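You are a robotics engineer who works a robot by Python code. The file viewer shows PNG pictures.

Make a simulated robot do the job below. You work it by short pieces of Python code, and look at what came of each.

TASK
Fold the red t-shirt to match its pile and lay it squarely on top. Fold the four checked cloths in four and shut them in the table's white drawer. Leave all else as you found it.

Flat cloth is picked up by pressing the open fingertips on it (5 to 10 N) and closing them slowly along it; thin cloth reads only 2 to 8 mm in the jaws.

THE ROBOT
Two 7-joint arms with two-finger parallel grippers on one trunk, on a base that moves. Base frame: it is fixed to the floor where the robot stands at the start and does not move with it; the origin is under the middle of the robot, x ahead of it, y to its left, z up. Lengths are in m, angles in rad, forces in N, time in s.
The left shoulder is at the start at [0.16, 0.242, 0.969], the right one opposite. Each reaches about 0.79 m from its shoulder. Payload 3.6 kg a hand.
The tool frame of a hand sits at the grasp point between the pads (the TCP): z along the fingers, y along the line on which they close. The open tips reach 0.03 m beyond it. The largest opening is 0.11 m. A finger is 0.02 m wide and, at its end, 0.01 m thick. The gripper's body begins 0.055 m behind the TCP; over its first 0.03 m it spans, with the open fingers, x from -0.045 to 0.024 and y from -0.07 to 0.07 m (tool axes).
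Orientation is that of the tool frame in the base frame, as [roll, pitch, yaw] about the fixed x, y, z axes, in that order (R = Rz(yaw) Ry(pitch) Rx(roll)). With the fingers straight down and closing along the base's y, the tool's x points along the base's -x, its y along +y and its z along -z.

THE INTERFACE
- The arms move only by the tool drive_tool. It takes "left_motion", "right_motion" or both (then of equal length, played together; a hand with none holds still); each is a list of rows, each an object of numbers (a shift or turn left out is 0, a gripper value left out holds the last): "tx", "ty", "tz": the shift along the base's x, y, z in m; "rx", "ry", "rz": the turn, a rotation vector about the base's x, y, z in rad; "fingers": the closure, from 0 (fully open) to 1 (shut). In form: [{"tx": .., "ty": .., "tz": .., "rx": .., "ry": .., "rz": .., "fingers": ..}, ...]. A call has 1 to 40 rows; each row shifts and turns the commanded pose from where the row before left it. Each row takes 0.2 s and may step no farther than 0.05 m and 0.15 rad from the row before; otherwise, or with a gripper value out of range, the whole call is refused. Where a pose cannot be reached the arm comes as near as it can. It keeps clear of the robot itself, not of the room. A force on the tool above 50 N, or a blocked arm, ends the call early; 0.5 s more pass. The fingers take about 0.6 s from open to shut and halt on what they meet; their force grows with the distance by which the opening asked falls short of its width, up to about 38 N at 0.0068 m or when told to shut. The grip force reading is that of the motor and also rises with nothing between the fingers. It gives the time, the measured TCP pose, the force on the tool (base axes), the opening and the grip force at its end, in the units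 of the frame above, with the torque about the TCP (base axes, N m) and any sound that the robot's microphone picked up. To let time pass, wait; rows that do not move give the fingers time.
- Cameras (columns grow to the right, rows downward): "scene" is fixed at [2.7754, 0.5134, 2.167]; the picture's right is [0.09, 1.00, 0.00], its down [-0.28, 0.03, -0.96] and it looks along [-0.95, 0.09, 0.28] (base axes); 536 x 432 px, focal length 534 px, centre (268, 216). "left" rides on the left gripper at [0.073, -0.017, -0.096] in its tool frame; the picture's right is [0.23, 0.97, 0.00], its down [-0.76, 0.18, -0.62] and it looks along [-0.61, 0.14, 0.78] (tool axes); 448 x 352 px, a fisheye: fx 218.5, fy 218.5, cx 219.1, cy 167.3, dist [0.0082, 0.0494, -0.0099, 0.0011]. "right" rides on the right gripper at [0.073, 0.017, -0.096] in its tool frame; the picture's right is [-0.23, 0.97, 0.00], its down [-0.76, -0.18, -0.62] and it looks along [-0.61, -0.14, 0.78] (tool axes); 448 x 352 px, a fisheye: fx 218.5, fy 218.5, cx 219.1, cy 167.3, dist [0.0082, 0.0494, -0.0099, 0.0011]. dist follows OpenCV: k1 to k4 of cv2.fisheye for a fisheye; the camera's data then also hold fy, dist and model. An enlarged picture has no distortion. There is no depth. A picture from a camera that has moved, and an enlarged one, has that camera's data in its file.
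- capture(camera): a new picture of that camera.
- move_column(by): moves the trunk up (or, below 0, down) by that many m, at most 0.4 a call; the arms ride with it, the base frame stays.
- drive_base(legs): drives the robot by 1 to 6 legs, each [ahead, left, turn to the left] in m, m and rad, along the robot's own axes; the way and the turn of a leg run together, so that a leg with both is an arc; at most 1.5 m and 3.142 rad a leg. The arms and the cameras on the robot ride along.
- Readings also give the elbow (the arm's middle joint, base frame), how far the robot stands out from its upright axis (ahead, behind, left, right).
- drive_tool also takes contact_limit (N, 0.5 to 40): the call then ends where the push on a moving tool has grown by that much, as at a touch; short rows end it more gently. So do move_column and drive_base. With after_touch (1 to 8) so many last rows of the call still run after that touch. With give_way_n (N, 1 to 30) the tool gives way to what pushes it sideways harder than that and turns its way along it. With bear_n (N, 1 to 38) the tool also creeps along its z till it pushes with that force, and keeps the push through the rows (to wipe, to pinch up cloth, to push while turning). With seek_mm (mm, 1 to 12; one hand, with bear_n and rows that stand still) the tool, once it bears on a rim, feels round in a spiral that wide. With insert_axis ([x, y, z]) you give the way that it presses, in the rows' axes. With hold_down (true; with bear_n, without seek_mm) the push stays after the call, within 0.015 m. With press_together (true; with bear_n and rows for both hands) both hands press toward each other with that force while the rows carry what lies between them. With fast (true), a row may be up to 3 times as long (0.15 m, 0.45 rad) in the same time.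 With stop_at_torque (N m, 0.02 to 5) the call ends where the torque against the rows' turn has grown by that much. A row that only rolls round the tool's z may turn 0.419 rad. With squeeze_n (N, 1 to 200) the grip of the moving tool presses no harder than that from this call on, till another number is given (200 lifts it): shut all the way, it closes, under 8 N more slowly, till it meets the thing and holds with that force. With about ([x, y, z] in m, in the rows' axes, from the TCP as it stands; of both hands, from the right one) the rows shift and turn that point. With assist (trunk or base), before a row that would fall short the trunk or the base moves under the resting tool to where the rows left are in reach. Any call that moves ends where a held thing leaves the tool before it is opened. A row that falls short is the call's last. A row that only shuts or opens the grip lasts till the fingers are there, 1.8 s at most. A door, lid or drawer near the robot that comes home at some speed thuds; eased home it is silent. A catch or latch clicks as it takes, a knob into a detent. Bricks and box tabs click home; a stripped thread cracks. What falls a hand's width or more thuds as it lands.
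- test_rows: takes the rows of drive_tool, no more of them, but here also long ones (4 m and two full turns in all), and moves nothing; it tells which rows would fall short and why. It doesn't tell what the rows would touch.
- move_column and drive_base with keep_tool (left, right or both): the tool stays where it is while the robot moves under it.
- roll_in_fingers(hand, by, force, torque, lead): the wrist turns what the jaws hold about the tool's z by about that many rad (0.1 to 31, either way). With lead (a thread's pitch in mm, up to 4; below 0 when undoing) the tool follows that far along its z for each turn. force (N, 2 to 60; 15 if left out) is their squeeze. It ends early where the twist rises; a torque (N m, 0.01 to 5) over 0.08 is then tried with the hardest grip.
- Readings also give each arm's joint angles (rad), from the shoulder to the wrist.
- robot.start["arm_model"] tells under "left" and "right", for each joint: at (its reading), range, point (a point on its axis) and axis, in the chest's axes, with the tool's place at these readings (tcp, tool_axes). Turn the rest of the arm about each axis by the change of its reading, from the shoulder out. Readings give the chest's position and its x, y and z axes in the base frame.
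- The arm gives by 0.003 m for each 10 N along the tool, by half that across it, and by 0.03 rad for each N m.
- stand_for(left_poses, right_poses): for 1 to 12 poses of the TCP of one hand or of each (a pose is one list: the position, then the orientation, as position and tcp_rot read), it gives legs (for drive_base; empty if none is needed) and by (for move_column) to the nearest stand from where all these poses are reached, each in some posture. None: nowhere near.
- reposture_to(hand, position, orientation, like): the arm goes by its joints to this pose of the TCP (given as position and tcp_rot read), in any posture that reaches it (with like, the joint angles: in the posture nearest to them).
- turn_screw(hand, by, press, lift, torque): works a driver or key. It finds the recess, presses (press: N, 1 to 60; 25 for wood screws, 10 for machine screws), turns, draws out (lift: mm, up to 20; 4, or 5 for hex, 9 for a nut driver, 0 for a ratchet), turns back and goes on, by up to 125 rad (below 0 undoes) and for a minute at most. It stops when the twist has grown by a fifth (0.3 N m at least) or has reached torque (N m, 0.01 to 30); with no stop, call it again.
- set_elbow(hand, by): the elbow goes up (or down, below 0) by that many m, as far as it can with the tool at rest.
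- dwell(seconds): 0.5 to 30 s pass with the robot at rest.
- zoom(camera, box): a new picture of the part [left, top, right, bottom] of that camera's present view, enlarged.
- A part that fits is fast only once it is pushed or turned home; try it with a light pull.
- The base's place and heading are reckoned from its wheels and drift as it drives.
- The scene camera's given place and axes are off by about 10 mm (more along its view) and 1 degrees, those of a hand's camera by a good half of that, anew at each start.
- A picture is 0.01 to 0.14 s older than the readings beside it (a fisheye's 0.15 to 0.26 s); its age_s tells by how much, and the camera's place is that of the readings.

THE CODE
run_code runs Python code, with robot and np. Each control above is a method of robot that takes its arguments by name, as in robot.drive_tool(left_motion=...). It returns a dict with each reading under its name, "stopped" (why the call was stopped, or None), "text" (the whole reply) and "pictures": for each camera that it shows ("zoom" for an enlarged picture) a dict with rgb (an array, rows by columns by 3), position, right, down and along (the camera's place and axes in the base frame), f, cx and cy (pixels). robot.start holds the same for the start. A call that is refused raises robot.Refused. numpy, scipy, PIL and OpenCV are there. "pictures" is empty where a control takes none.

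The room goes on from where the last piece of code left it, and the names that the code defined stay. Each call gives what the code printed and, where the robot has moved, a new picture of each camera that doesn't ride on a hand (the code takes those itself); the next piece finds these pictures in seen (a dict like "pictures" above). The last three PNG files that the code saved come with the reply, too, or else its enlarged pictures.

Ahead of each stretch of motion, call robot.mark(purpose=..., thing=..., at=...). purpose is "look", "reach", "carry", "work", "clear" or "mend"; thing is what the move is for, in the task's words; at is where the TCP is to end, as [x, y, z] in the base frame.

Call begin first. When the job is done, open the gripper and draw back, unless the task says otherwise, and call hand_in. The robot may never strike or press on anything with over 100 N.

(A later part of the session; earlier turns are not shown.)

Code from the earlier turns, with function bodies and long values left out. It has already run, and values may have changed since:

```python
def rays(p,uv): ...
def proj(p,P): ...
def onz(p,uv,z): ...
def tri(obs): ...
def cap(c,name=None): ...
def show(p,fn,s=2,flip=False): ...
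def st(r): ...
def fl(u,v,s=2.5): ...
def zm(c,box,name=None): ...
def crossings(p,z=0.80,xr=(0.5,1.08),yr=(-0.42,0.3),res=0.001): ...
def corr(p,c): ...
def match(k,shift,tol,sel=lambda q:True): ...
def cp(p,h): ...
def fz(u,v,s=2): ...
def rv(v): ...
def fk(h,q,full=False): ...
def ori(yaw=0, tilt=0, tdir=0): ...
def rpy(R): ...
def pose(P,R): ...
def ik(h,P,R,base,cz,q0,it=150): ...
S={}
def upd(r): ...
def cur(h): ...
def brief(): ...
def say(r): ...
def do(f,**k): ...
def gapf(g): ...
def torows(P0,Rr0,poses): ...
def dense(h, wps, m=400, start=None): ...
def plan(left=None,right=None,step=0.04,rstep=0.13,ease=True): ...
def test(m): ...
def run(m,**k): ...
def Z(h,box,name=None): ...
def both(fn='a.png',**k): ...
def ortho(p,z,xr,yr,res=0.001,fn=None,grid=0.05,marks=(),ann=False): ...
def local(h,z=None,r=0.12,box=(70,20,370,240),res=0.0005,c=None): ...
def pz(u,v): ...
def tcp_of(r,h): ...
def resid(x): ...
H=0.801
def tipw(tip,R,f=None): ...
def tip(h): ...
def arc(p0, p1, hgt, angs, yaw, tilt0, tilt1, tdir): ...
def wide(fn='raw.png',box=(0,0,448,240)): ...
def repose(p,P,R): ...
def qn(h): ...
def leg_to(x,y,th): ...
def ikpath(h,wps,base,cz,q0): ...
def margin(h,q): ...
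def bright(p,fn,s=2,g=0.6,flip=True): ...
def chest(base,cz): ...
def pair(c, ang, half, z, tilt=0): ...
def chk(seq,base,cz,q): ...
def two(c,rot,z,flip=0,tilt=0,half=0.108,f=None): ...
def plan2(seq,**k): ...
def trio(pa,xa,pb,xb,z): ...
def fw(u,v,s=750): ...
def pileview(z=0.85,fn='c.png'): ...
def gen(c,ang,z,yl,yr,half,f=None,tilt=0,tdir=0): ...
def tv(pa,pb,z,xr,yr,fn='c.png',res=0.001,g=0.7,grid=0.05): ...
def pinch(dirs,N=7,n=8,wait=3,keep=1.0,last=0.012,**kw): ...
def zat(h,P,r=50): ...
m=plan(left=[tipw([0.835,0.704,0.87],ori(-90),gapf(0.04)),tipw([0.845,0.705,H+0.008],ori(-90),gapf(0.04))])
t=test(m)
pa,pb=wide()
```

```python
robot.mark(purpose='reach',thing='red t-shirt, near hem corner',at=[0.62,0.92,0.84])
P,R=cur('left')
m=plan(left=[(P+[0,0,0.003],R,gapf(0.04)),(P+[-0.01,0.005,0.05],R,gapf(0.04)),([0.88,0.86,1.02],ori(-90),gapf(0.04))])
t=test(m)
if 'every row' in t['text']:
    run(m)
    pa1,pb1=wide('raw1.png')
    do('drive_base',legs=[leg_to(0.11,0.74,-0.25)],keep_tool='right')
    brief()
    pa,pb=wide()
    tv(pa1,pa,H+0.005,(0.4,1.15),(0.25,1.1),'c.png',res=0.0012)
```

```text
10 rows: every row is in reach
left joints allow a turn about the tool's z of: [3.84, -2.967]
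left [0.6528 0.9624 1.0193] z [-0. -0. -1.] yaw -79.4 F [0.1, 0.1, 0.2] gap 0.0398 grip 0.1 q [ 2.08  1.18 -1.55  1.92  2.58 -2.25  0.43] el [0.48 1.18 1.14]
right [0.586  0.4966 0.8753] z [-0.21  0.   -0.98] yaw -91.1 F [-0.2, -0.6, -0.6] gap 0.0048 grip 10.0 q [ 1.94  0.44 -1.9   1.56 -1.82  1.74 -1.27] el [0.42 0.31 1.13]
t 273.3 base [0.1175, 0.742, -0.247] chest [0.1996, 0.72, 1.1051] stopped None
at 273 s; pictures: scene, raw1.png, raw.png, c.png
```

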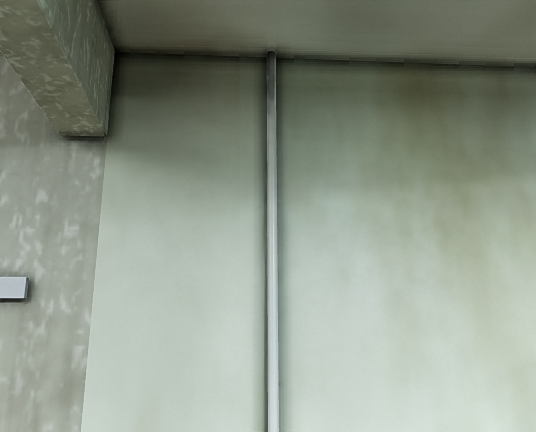

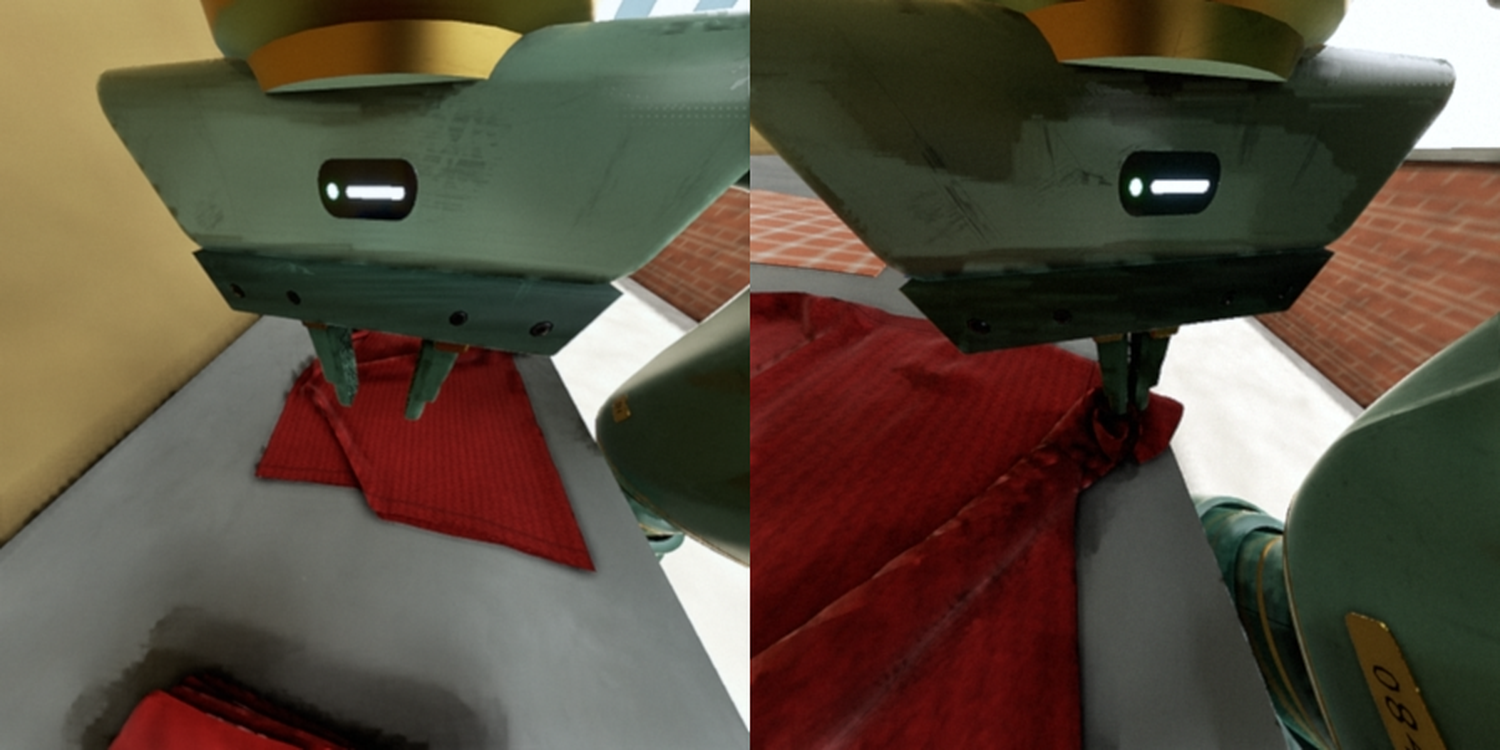

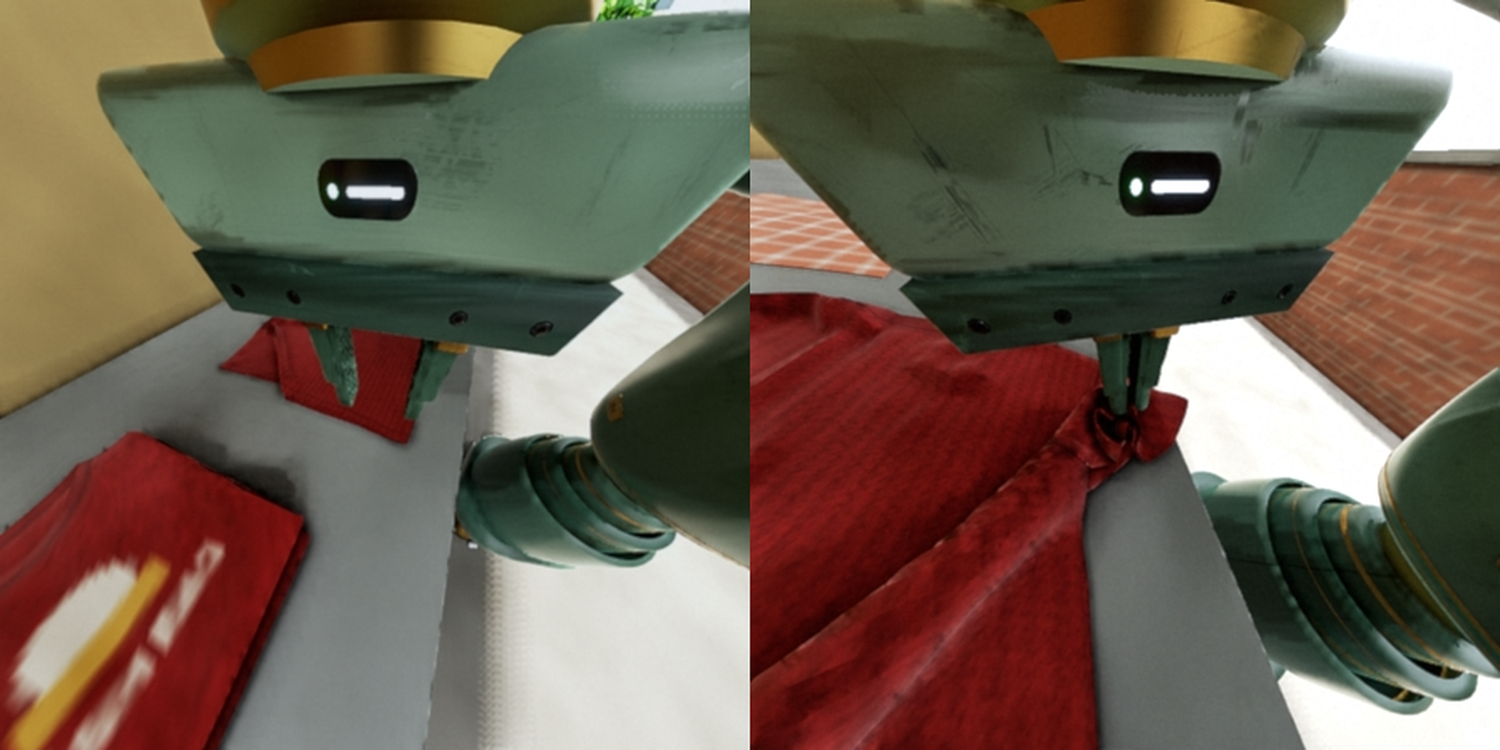

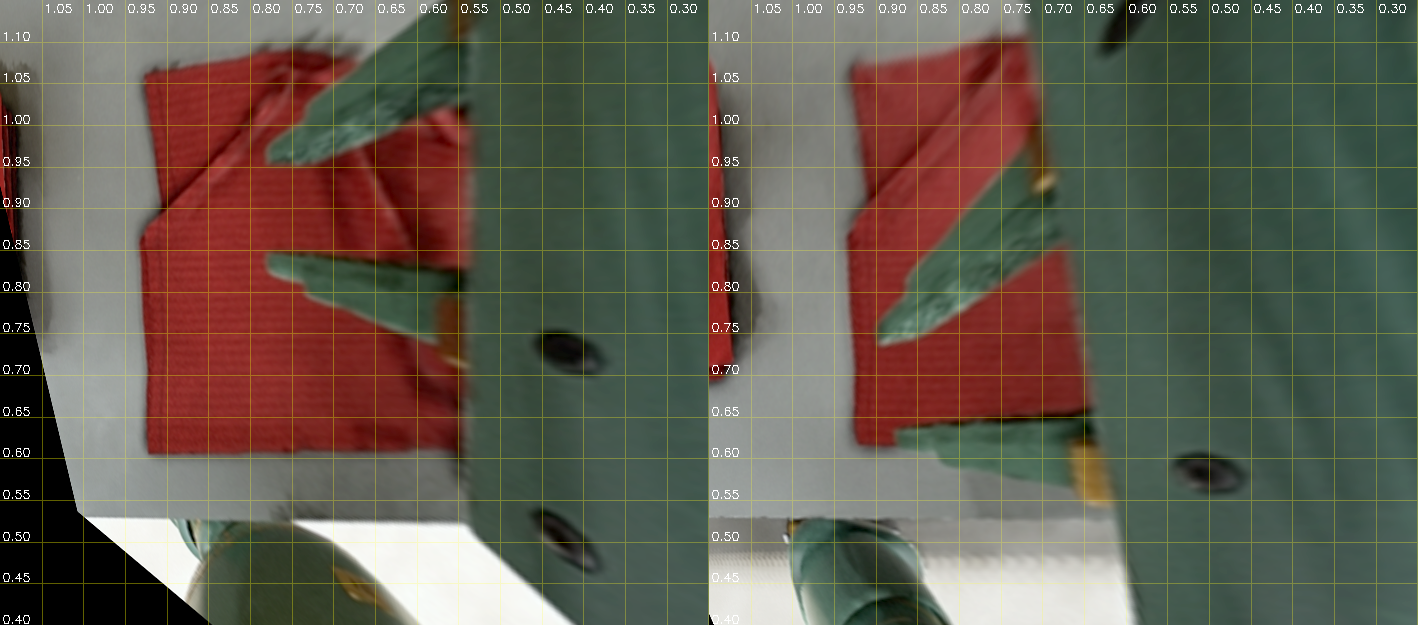

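```python
m=plan(left=[tipw([0.645,0.895,H+0.04],ori(-135),gapf(0.04))])
t=test(m)
if 'every row' in t['text']:
    run(m); brief()
    both('a.png',z=H+0.003,r=0.12)
```

```text
9 rows: every row is in reach
left joints allow a turn about the tool's z of: [2.967, -3.665]
left [0.6444 0.8946 0.871 ] z [-0. -0. -1.] yaw -135.0 F [0.4, 0.2, 0.1] gap 0.0398 grip 0.0 q [ 1.56  1.03 -1.41  2.    2.07 -1.93 -0.54] el [0.51 1.15 1.06]
right [0.586  0.4963 0.8754] z [-0.21  0.   -0.98] yaw -91.1 F [0.1, -0.2, -0.9] gap 0.0048 grip 9.9 q [ 1.94  0.44 -1.9   1.56 -1.82  1.74 -1.27] el [0.42 0.31 1.13]
t 275.5 base [0.1176, 0.742, -0.247] chest [0.1996, 0.7198, 1.1052] stopped None
at 275 s; pictures: scene, a.png, raw.png
```

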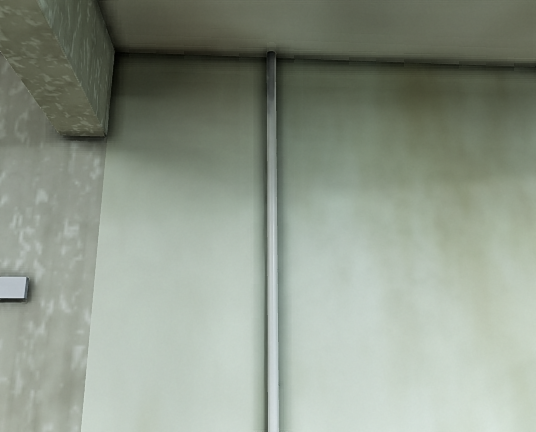

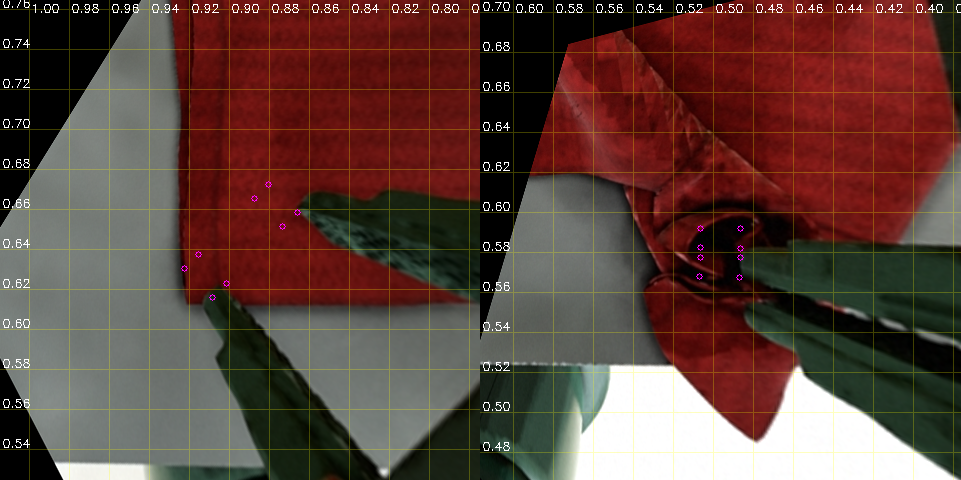

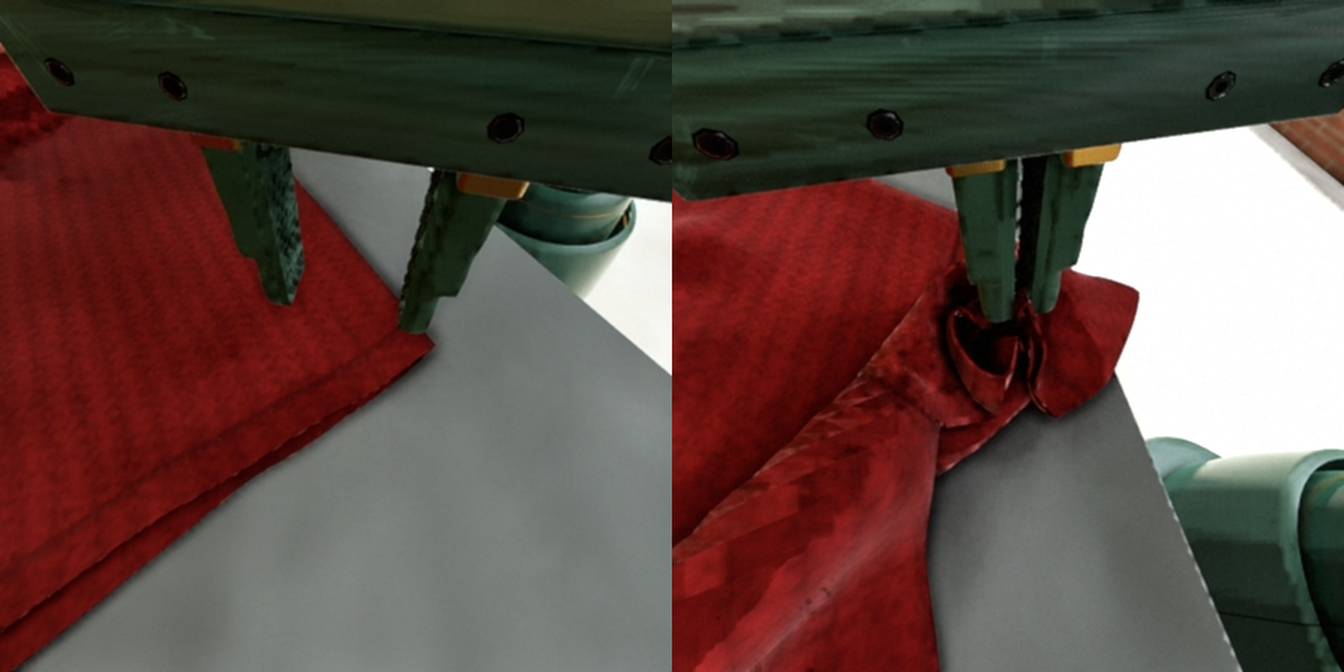

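```python
m=plan(left=[tipw([0.640,0.892,H+0.008],ori(-135),gapf(0.04))],step=0.02)
run(m)
pinch({'left':None},N=6)
brief()
if S['left_finger_gap']>0.0015:
    robot.mark(purpose='work',thing='red t-shirt: pull the near side straight',at=[0.59,0.935,0.85])
    m=plan(left=[tipw([0.632,0.90,H+0.022],ori(-135)),tipw([0.595,0.935,H+0.024],ori(-135))],right=[tipw([0.56,0.488,H+0.04],ori(-91,12,180)),tipw([0.48,0.462,H+0.035],ori(-91,12,180))],step=0.025)
    t=test(m)
    if 'every row' in t['text']:
        run(m); brief()
        pa,pb=wide()
        tv(pa,pb,H+0.005,(0.4,1.15),(0.15,1.05),'c.png',res=0.0012)
```

```text
left joints allow a turn about the tool's z of: [2.793, -3.665]
left joints allow a turn about the tool's z of: [2.443, -3.665]
left [0.6404 0.8917 0.8345] z [ 0.01  0.   -1.  ] yaw -134.9 F [0.4, 0.1, 5.9] gap 0.0029 grip 10.5 q [ 1.47  1.02 -1.41  2.    1.93 -1.85 -0.56] el [0.51 1.15 1.04]
right [0.5857 0.4962 0.8754] z [-0.21  0.   -0.98] yaw -91.1 F [0.4, -0.9, -1.1] gap 0.0048 grip 10.0 q [ 1.94  0.44 -1.9   1.56 -1.82  1.74 -1.27] el [0.42 0.31 1.13]
t 284.2 base [0.1176, 0.742, -0.247] chest [0.1993, 0.7196, 1.1052] stopped None
6 rows: every row is in reach
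left joints allow a turn about the tool's z of: [2.443, -3.665] | right joints allow a turn about the tool's z of: [4.538, -1.92]
left [0.5943 0.935  0.8526] z [-0.   -0.01 -1.  ] yaw -135.0 F [-0.1, -2.9, 0.0] gap 0.0029 grip 10.7 q [ 1.47  1.23 -1.4   2.2   1.98 -1.83 -0.56] el [0.47 1.2  1.06]
right [0.4867 0.4633 0.8655] z [-0.21  0.   -0.98] yaw -91.1 F [1.0, 2.9, -0.8] gap 0.0048 grip 10.3 q [ 1.96  0.72 -1.93  2.02 -1.9   1.68 -1.07] el [0.36 0.24 1.13]
t 285.8 base [0.1177, 0.742, -0.247] chest [0.1997, 0.7197, 1.1051] stopped None
at 286 s; pictures: scene, raw.png, c.png
```

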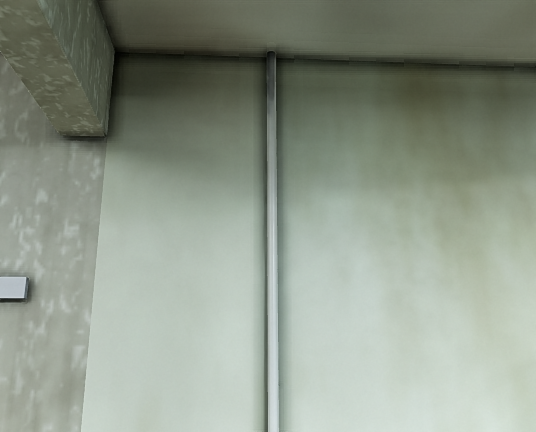

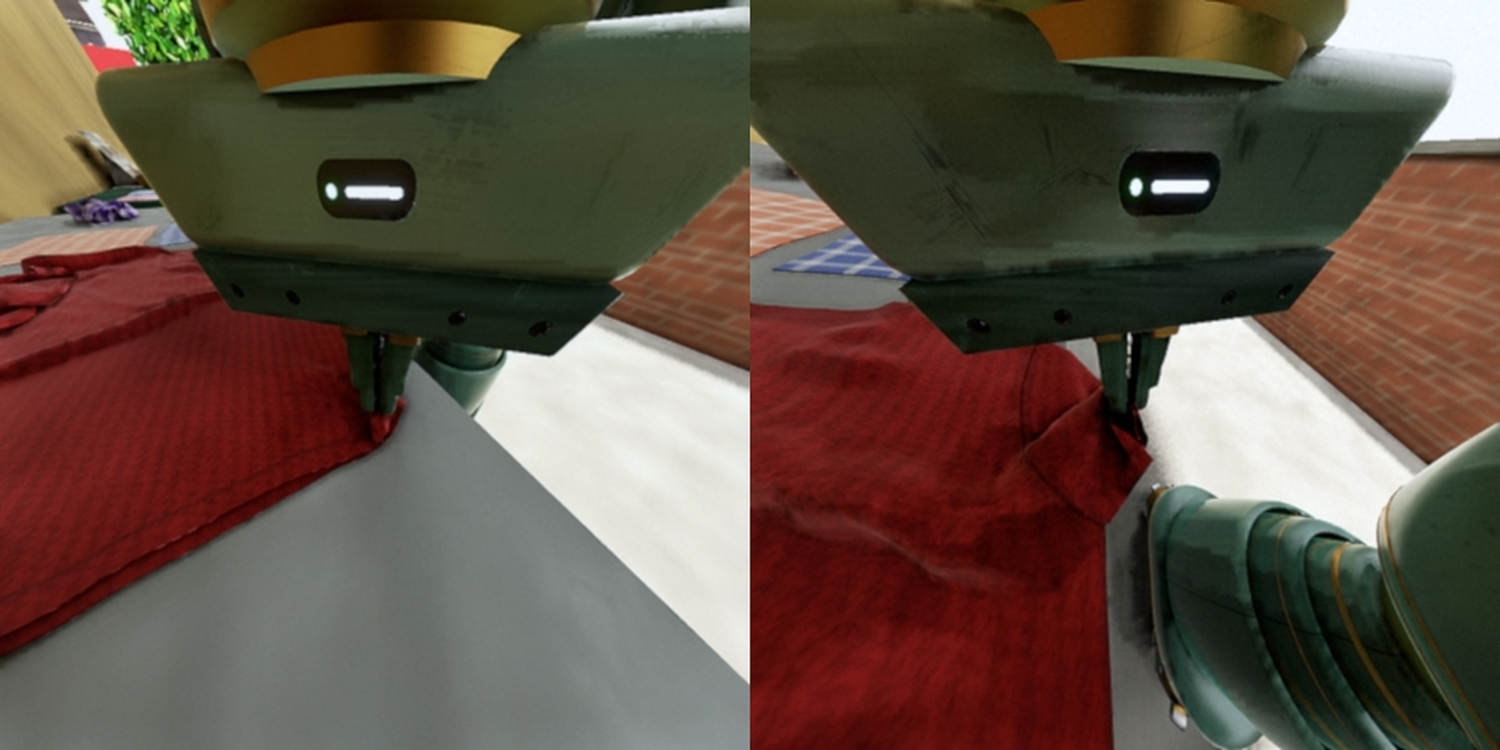

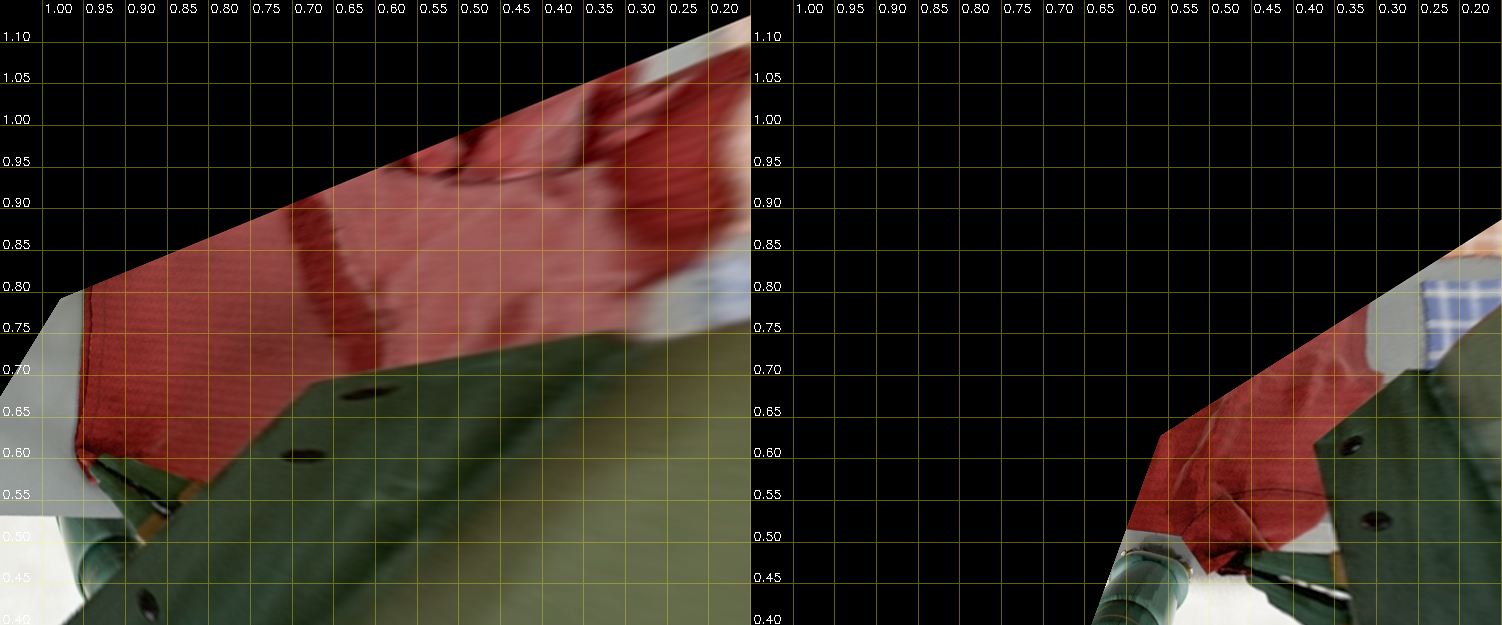

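```python
m=plan(left=[tipw([0.565,0.94,H+0.026],ori(-135))],right=[tipw([0.49,0.467,H+0.035],ori(-91,12,180))],step=0.025)
t=test(m)
if 'every row' in t['text']:
    run(m)
    do('drive_base',legs=[leg_to(0.1177-0.065,0.742+0.008,-0.247)])
    brief()
    pa,pb=wide()
    tv(pa,pb,H+0.005,(0.4,1.15),(0.15,1.05),'c.png',res=0.0012)
```

```text
3 rows: every row is in reach
left joints allow a turn about the tool's z of: [2.443, -3.491] | right joints allow a turn about the tool's z of: [4.712, -1.92]
left [0.5028 0.9485 0.8557] z [-0.01 -0.   -1.  ] yaw -134.9 F [0.3, -2.5, 0.2] gap 0.0029 grip 10.9 q [ 1.46  1.29 -1.4   2.32  1.98 -1.84 -0.51] el [0.39 1.21 1.07]
right [0.4342 0.4744 0.8643] z [-0.21  0.   -0.98] yaw -91.0 F [0.9, 1.8, -0.9] gap 0.0048 grip 10.1 q [ 1.96  0.7  -1.92  1.98 -1.89  1.68 -1.09] el [0.3  0.25 1.13]
t 288.5 base [0.051, 0.7479, -0.24] chest [0.1372, 0.7276, 1.1049] stopped None
at 289 s; pictures: scene, raw.png, c.png
```

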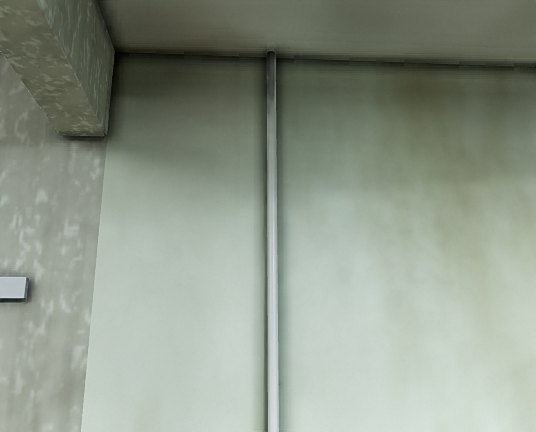

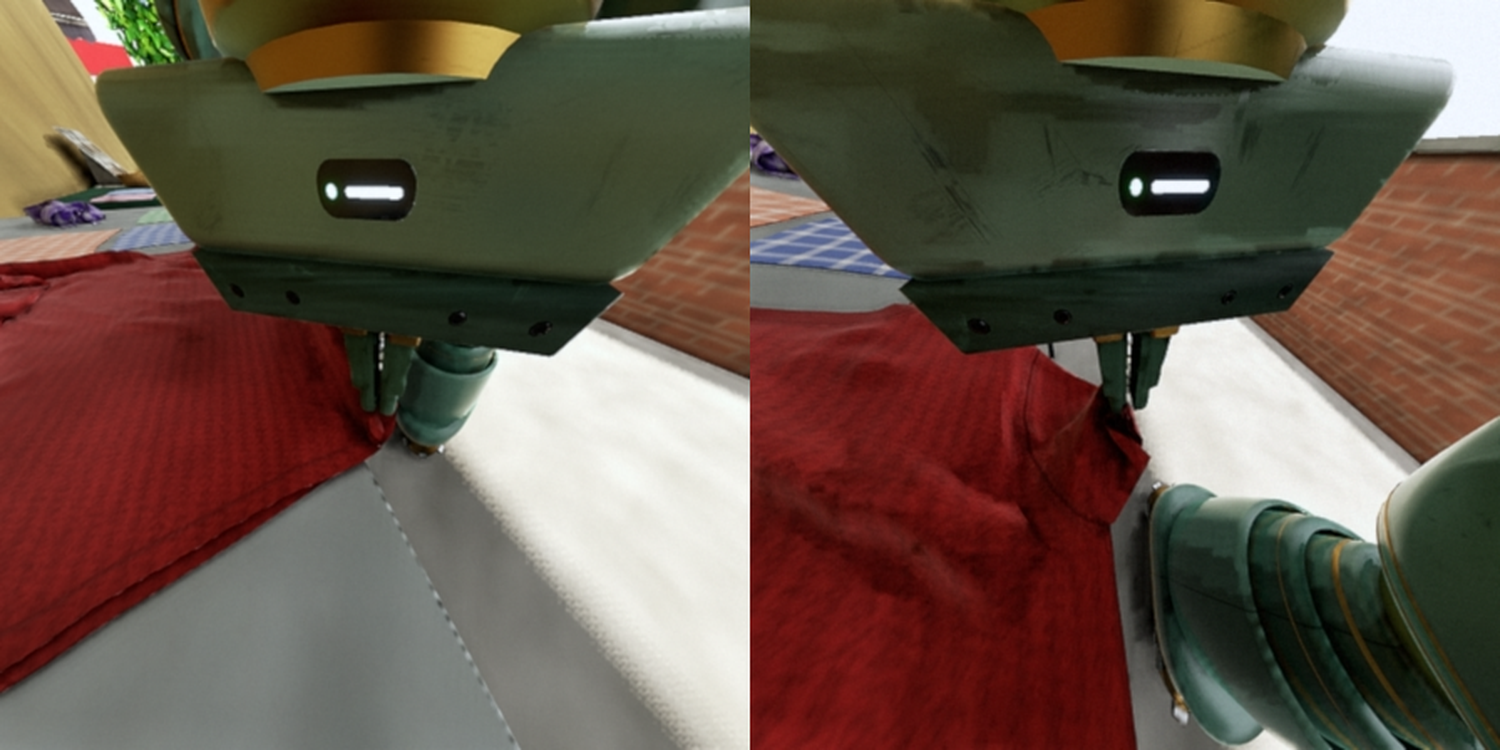

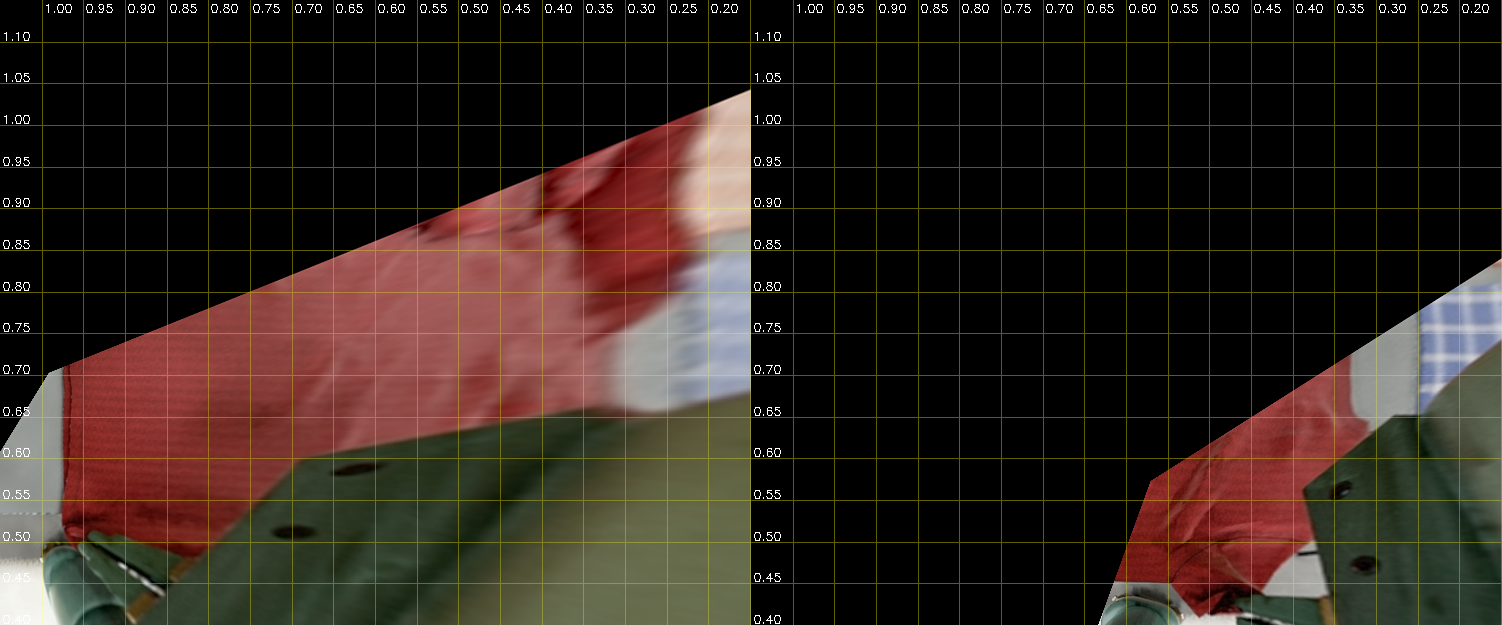

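```python
robot.mark(purpose='work',thing='red t-shirt: fold the near side in',at=[0.72,0.478,0.855])
def farc(p0,p1,hgt,angs,y0,y1,tl,td):
    w=[];p0=np.array(p0,float);p1=np.array(p1,float)
    for a in angs:
        s_=(1-np.cos(np.radians(a)))/2; p=p0+(p1-p0)*s_; p[2]+=hgt*np.sin(np.radians(a)); u=a/180
        w.append(tipw(p,ori(y0+(y1-y0)*u,tl[0]+(tl[1]-tl[0])*u,td)))
    return w
L0=tip('left'); R0_=tip('right')
aL=lambda angs: farc(L0,[0.667,0.946,H+0.018],0.052,angs,-135,-45,(0,25),-135)
aR=lambda angs: farc(R0_,[0.725,0.479,H+0.024],0.10,angs,-91,-91,(12,22),180)
m=plan(left=aL([30,60,90]),right=aR([30,60,90]),step=0.03)
t=test(m)
if 'every row' in t['text']:
    run(m)
    do('drive_base',legs=[leg_to(0.17,0.72,-0.05)],keep_tool='both')
    brief()
    pa,pb=wide()
    tv(pa,pb,H+0.005,(0.4,1.15),(0.15,1.05),'c.png',res=0.0012)
```

```text
8 rows: every row is in reach
left joints allow a turn about the tool's z of: [3.665, -3.142] | right joints allow a turn about the tool's z of: [4.887, -1.222]
left [0.5839 0.9561 0.9045] z [-0.15 -0.16 -0.98] yaw -90.0 F [0.5, -0.9, 0.5] gap 0.0026 grip 9.5 q [ 1.61  1.15 -1.39  2.18  2.33 -1.89  0.12] el [0.45 1.22 1.08]
right [0.5836 0.4816 0.9594] z [-0.29 -0.   -0.96] yaw -90.5 F [0.6, 1.0, -1.6] gap 0.0048 grip 10.4 q [ 2.18  0.85 -1.9   1.99 -1.74  1.93 -1.16] el [0.47 0.25 1.18]
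t 293.9 base [0.1689, 0.7216, -0.042] chest [0.2553, 0.7167, 1.105] stopped None
at 294 s; pictures: scene, raw.png, c.png
```

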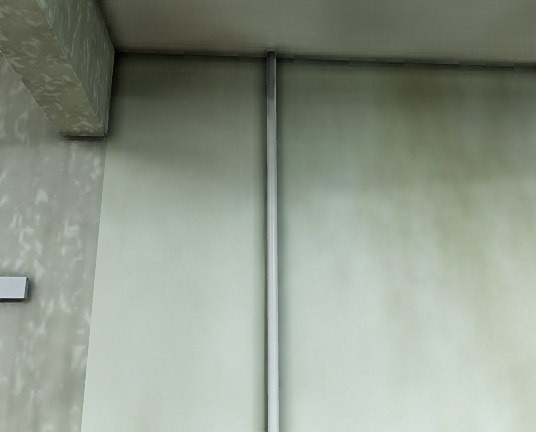

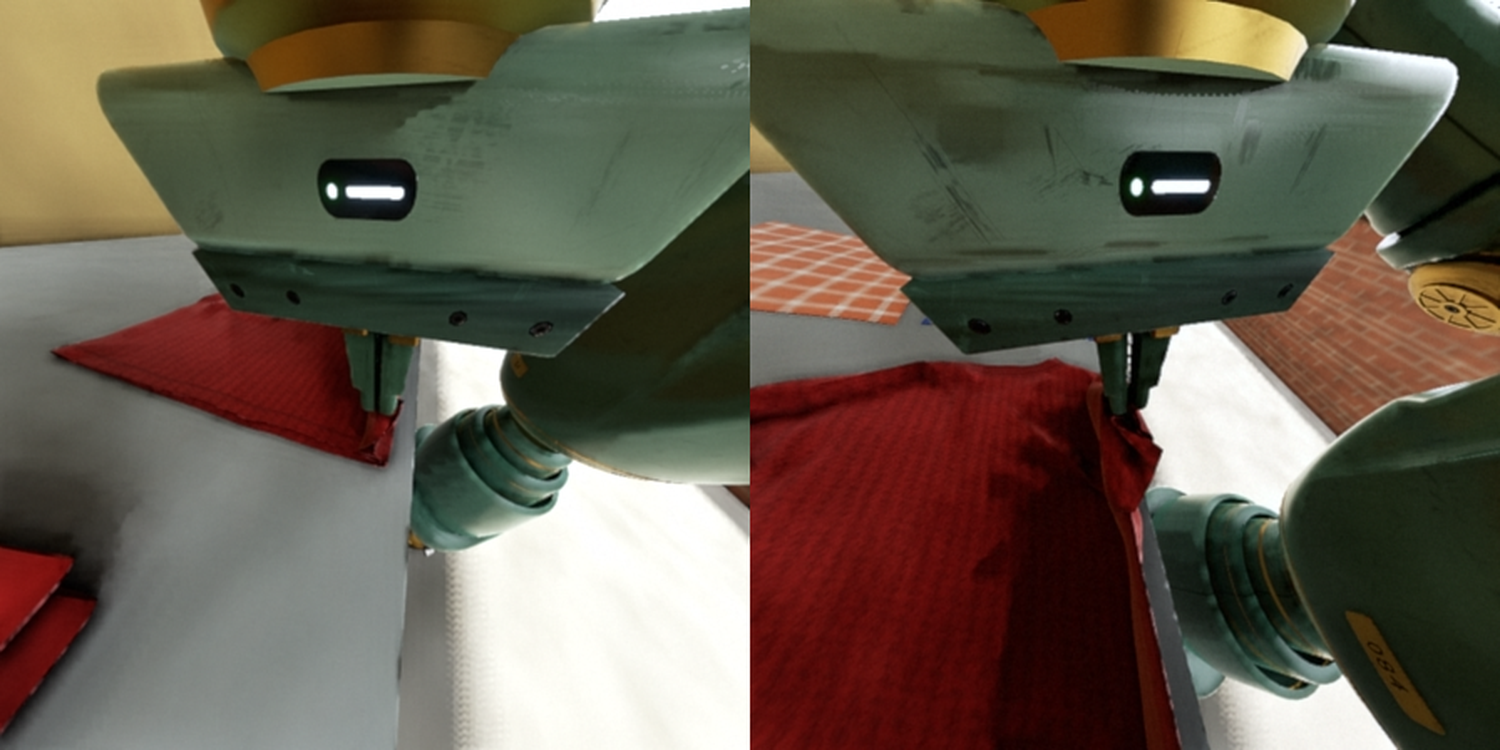

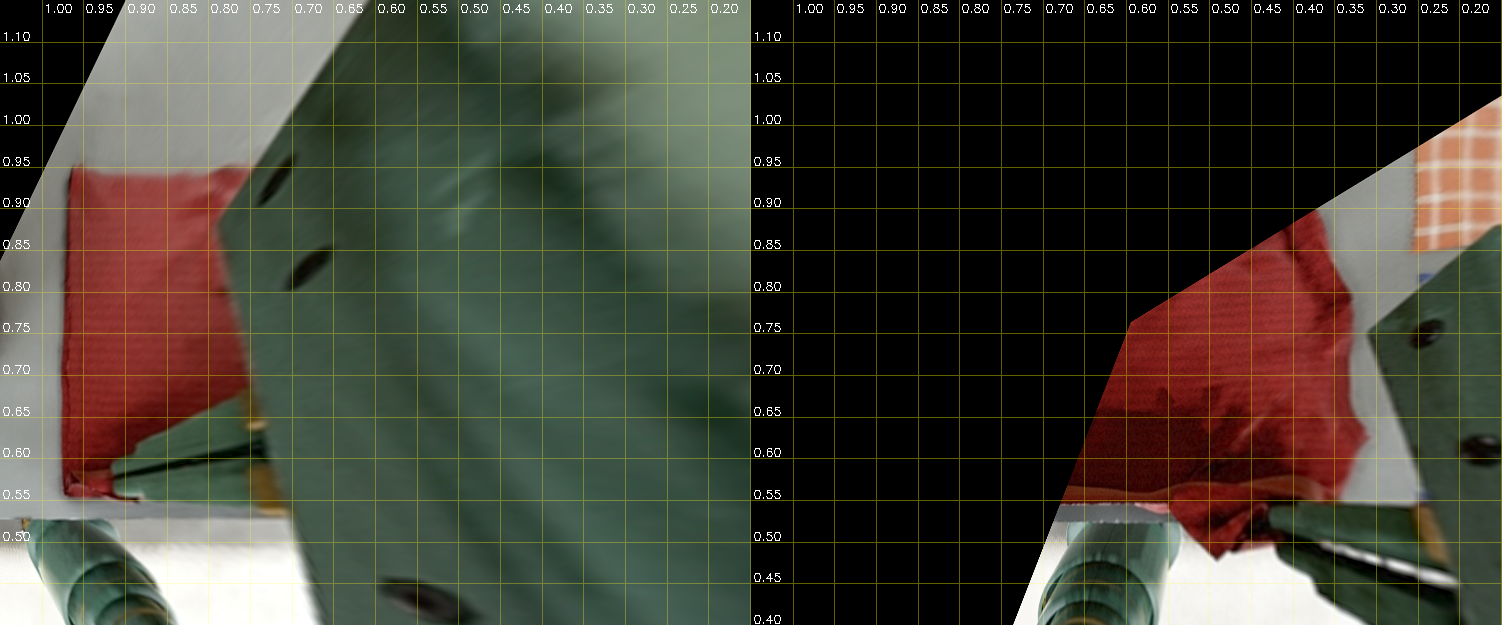

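```python
p=zat('left',[0.90,0.93,H],r=45); bright(p,'a.png',s=2,g=0.7)
p2=zat('left',[0.68,0.97,H],r=60); bright(p2,'b.png',s=2,g=0.7)
p3=zat('right',[0.76,0.38,H],r=70); bright(p3,'c.png',s=2,g=0.7)
```

```text
at 294 s; pictures: a.png, b.png, c.png
```

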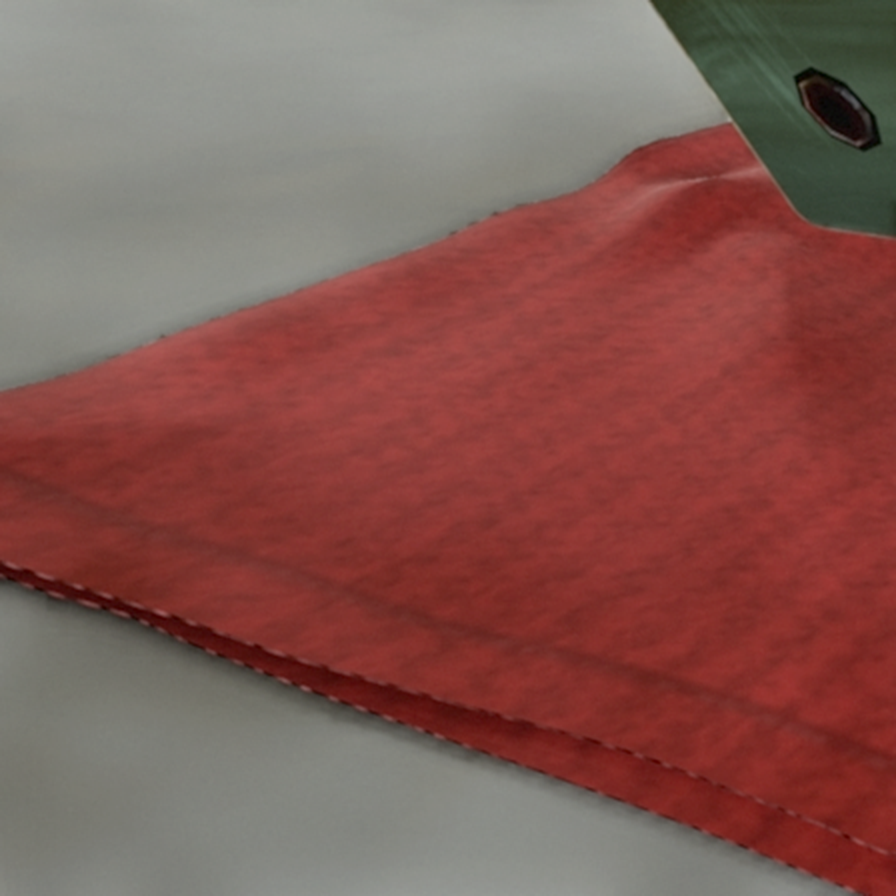

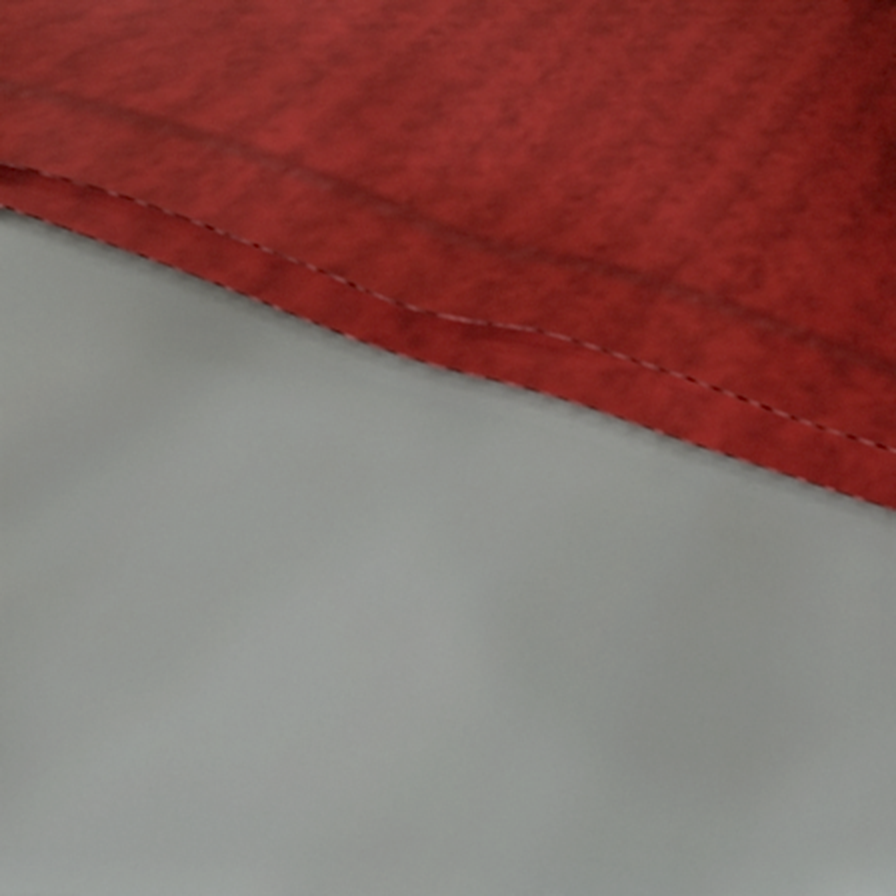

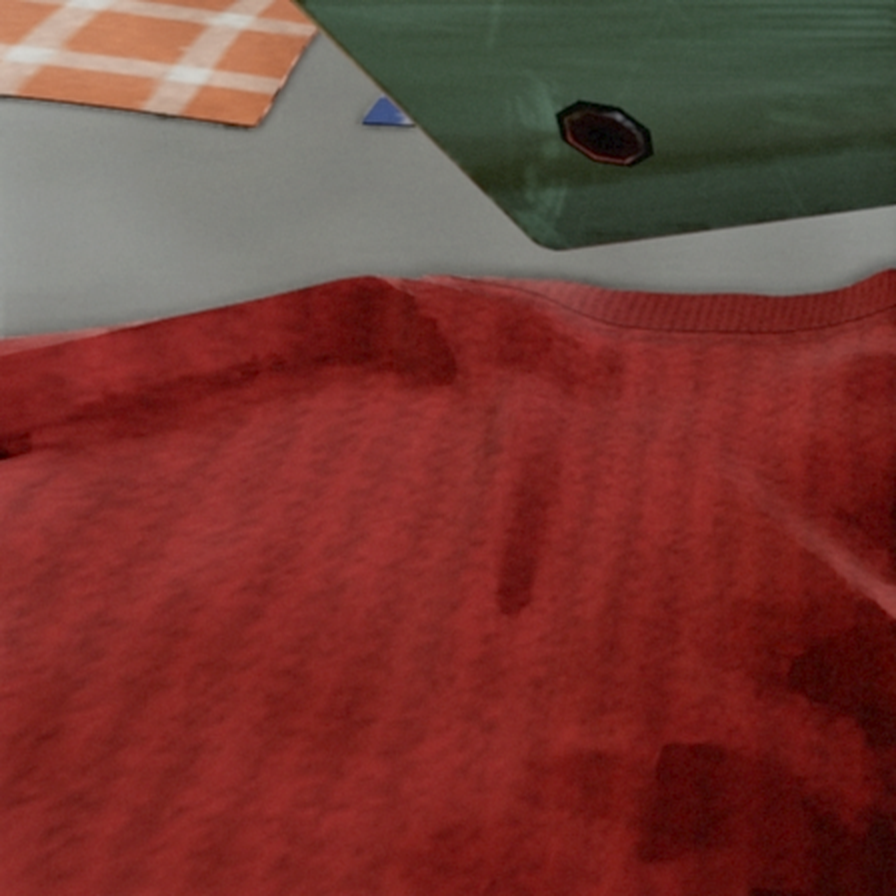

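```python
aL=lambda angs: farc([0.506,0.952,L0[2]],[0.652,0.950,H+0.018],0.052,angs,-135,-45,(0,25),-135)
aR=lambda angs: farc([0.435,0.482,R0_[2]],[0.718,0.484,H+0.028],0.10,angs,-91,-91,(12,22),180)
m=plan(left=aL([120,150,180]),right=aR([120,150,180]),step=0.03)
t=test(m)
if 'every row' in t['text']:
    run(m)
    brief()
    both('a.png',z=H+0.006,r=0.2,res=0.0006,box=(0,0,448,240))
```

```text
8 rows: every row is in reach
left joints allow a turn about the tool's z of: [4.189, -2.967] | right joints allow a turn about the tool's z of: [4.712, -1.396]
left [0.6607 0.959  0.846 ] z [-0.3 -0.3 -0.9] yaw -45.0 F [0.4, -1.2, 1.6] gap 0.0026 grip 9.8 q [ 1.56  0.97 -1.5   1.68  2.42 -1.79  0.48] el [0.49 1.19 1.06]
right [0.7292 0.4847 0.8565] z [-0.38  0.   -0.93] yaw -91.1 F [-0.5, 1.2, -0.4] gap 0.0048 grip 9.9 q [ 1.89  0.43 -2.01  1.11 -1.72  1.92 -1.63] el [0.55 0.36 1.12]
t 296.1 base [0.1688, 0.7216, -0.042] chest [0.2552, 0.7168, 1.1051] stopped None
at 296 s; pictures: scene, a.png, raw.png
```

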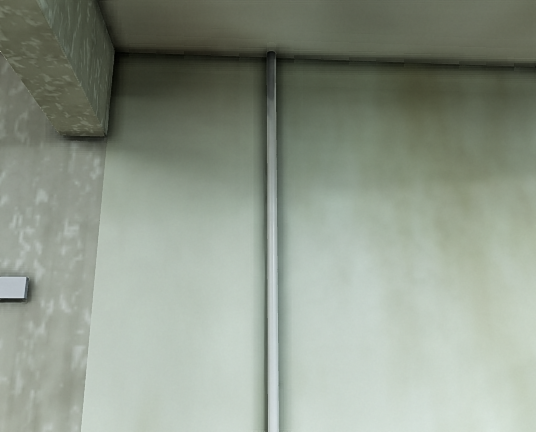

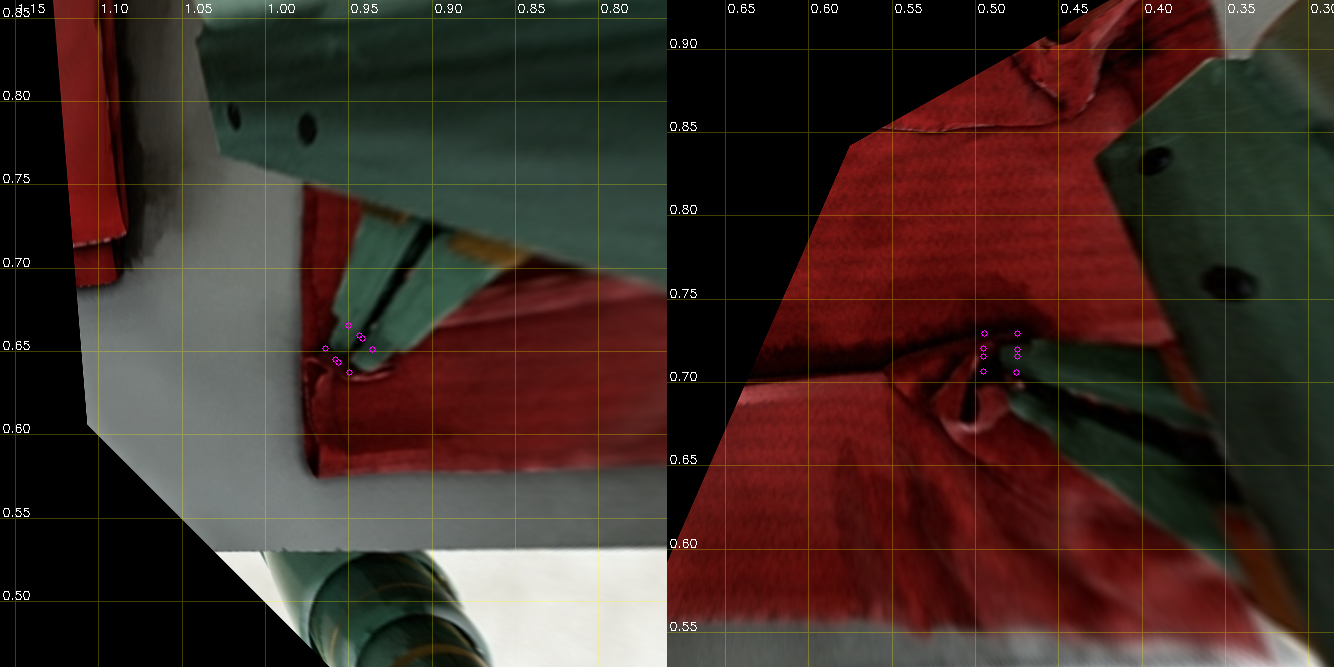

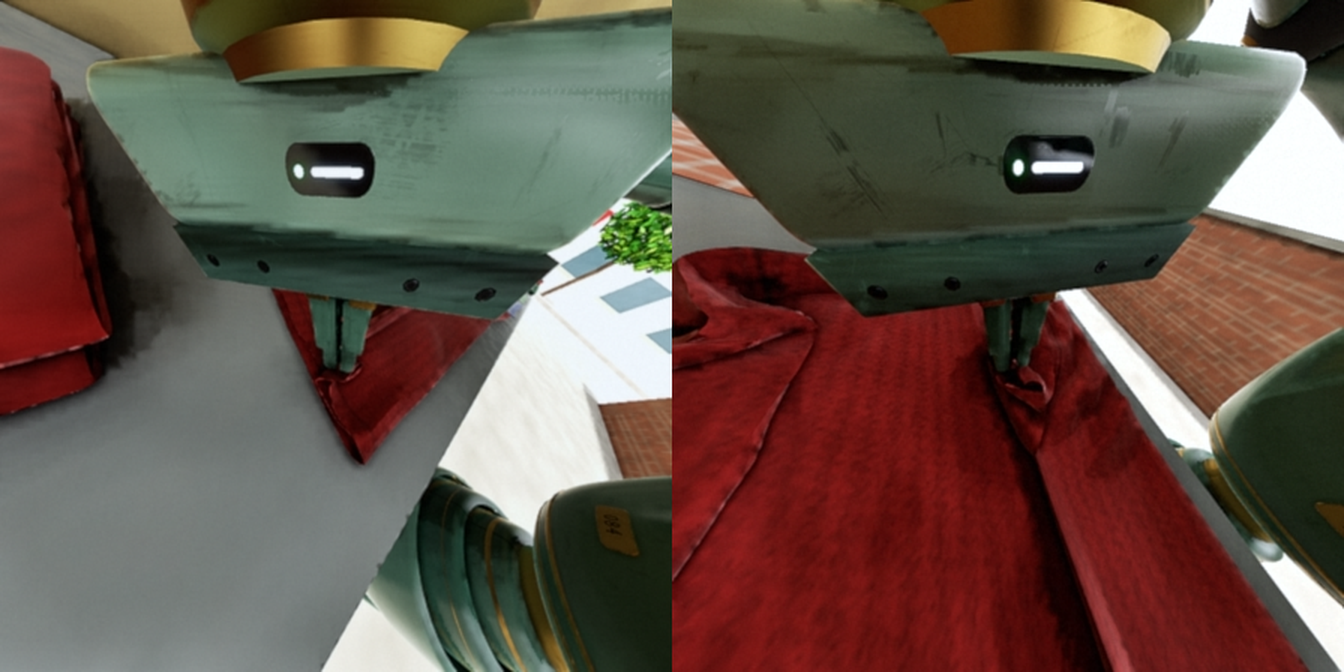

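```python
robot.mark(purpose='clear',thing='red t-shirt, near flap',at=[0.80,0.50,1.02])
Lt=tip('left'); Rt=tip('right'); RL=cur('left')[1]; RR=cur('right')[1]
g=gapf(0.03)
m=plan(left=[tipw(Lt+[0.003,0.003,0.002],RL,g),tipw(Lt+[0.02,0.015,0.002],RL,g),tipw(Lt+[0.05,0.035,0.006],RL,g),tipw(Lt+[0.07,0.03,0.06],ori(-50,15,-135),g),tipw([0.76,0.93,H+0.17],ori(-60),gapf(0.04))],
       right=[tipw(Rt+[0.012,0,0.0],RR,g),tipw(Rt+[0.04,-0.005,-0.004],RR,g),tipw(Rt+[0.075,-0.01,0.0],ori(-91,14,180),g),tipw(Rt+[0.08,-0.02,0.06],ori(-91,5,180),g),tipw([0.76,0.36,H+0.17],ori(-91),gapf(0.04))],step=0.03)
t=test(m)
if 'every row' in t['text']:
    run(m); brief()
    pa,pb=wide()
    tv(pa,pb,H+0.008,(0.48,1.1),(0.2,1.05),'c.png',res=0.0011)
```

```text
12 rows: every row is in reach
left joints allow a turn about the tool's z of: [4.014, -2.967] | right joints allow a turn about the tool's z of: [4.887, -1.222]
left [0.7597 0.9299 1.0011] z [ 0.01  0.   -1.  ] yaw -60.0 F [0.3, 0.1, 0.0] gap 0.039 grip 0.0 q [ 1.95  0.69 -1.51  1.48  2.41 -2.15  0.55] el [0.55 1.12 1.14]
right [0.7598 0.3597 1.0013] z [ 0.01 -0.01 -1.  ] yaw -91.0 F [0.0, -0.1, -0.4] gap 0.041 grip 0.0 q [ 2.24  0.75 -2.02  1.28 -1.82  1.85 -1.73] el [0.48 0.27 1.19]
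t 299.2 base [0.1688, 0.7216, -0.042] chest [0.2553, 0.7167, 1.105] stopped None
at 299 s; pictures: scene, raw.png, c.png
```

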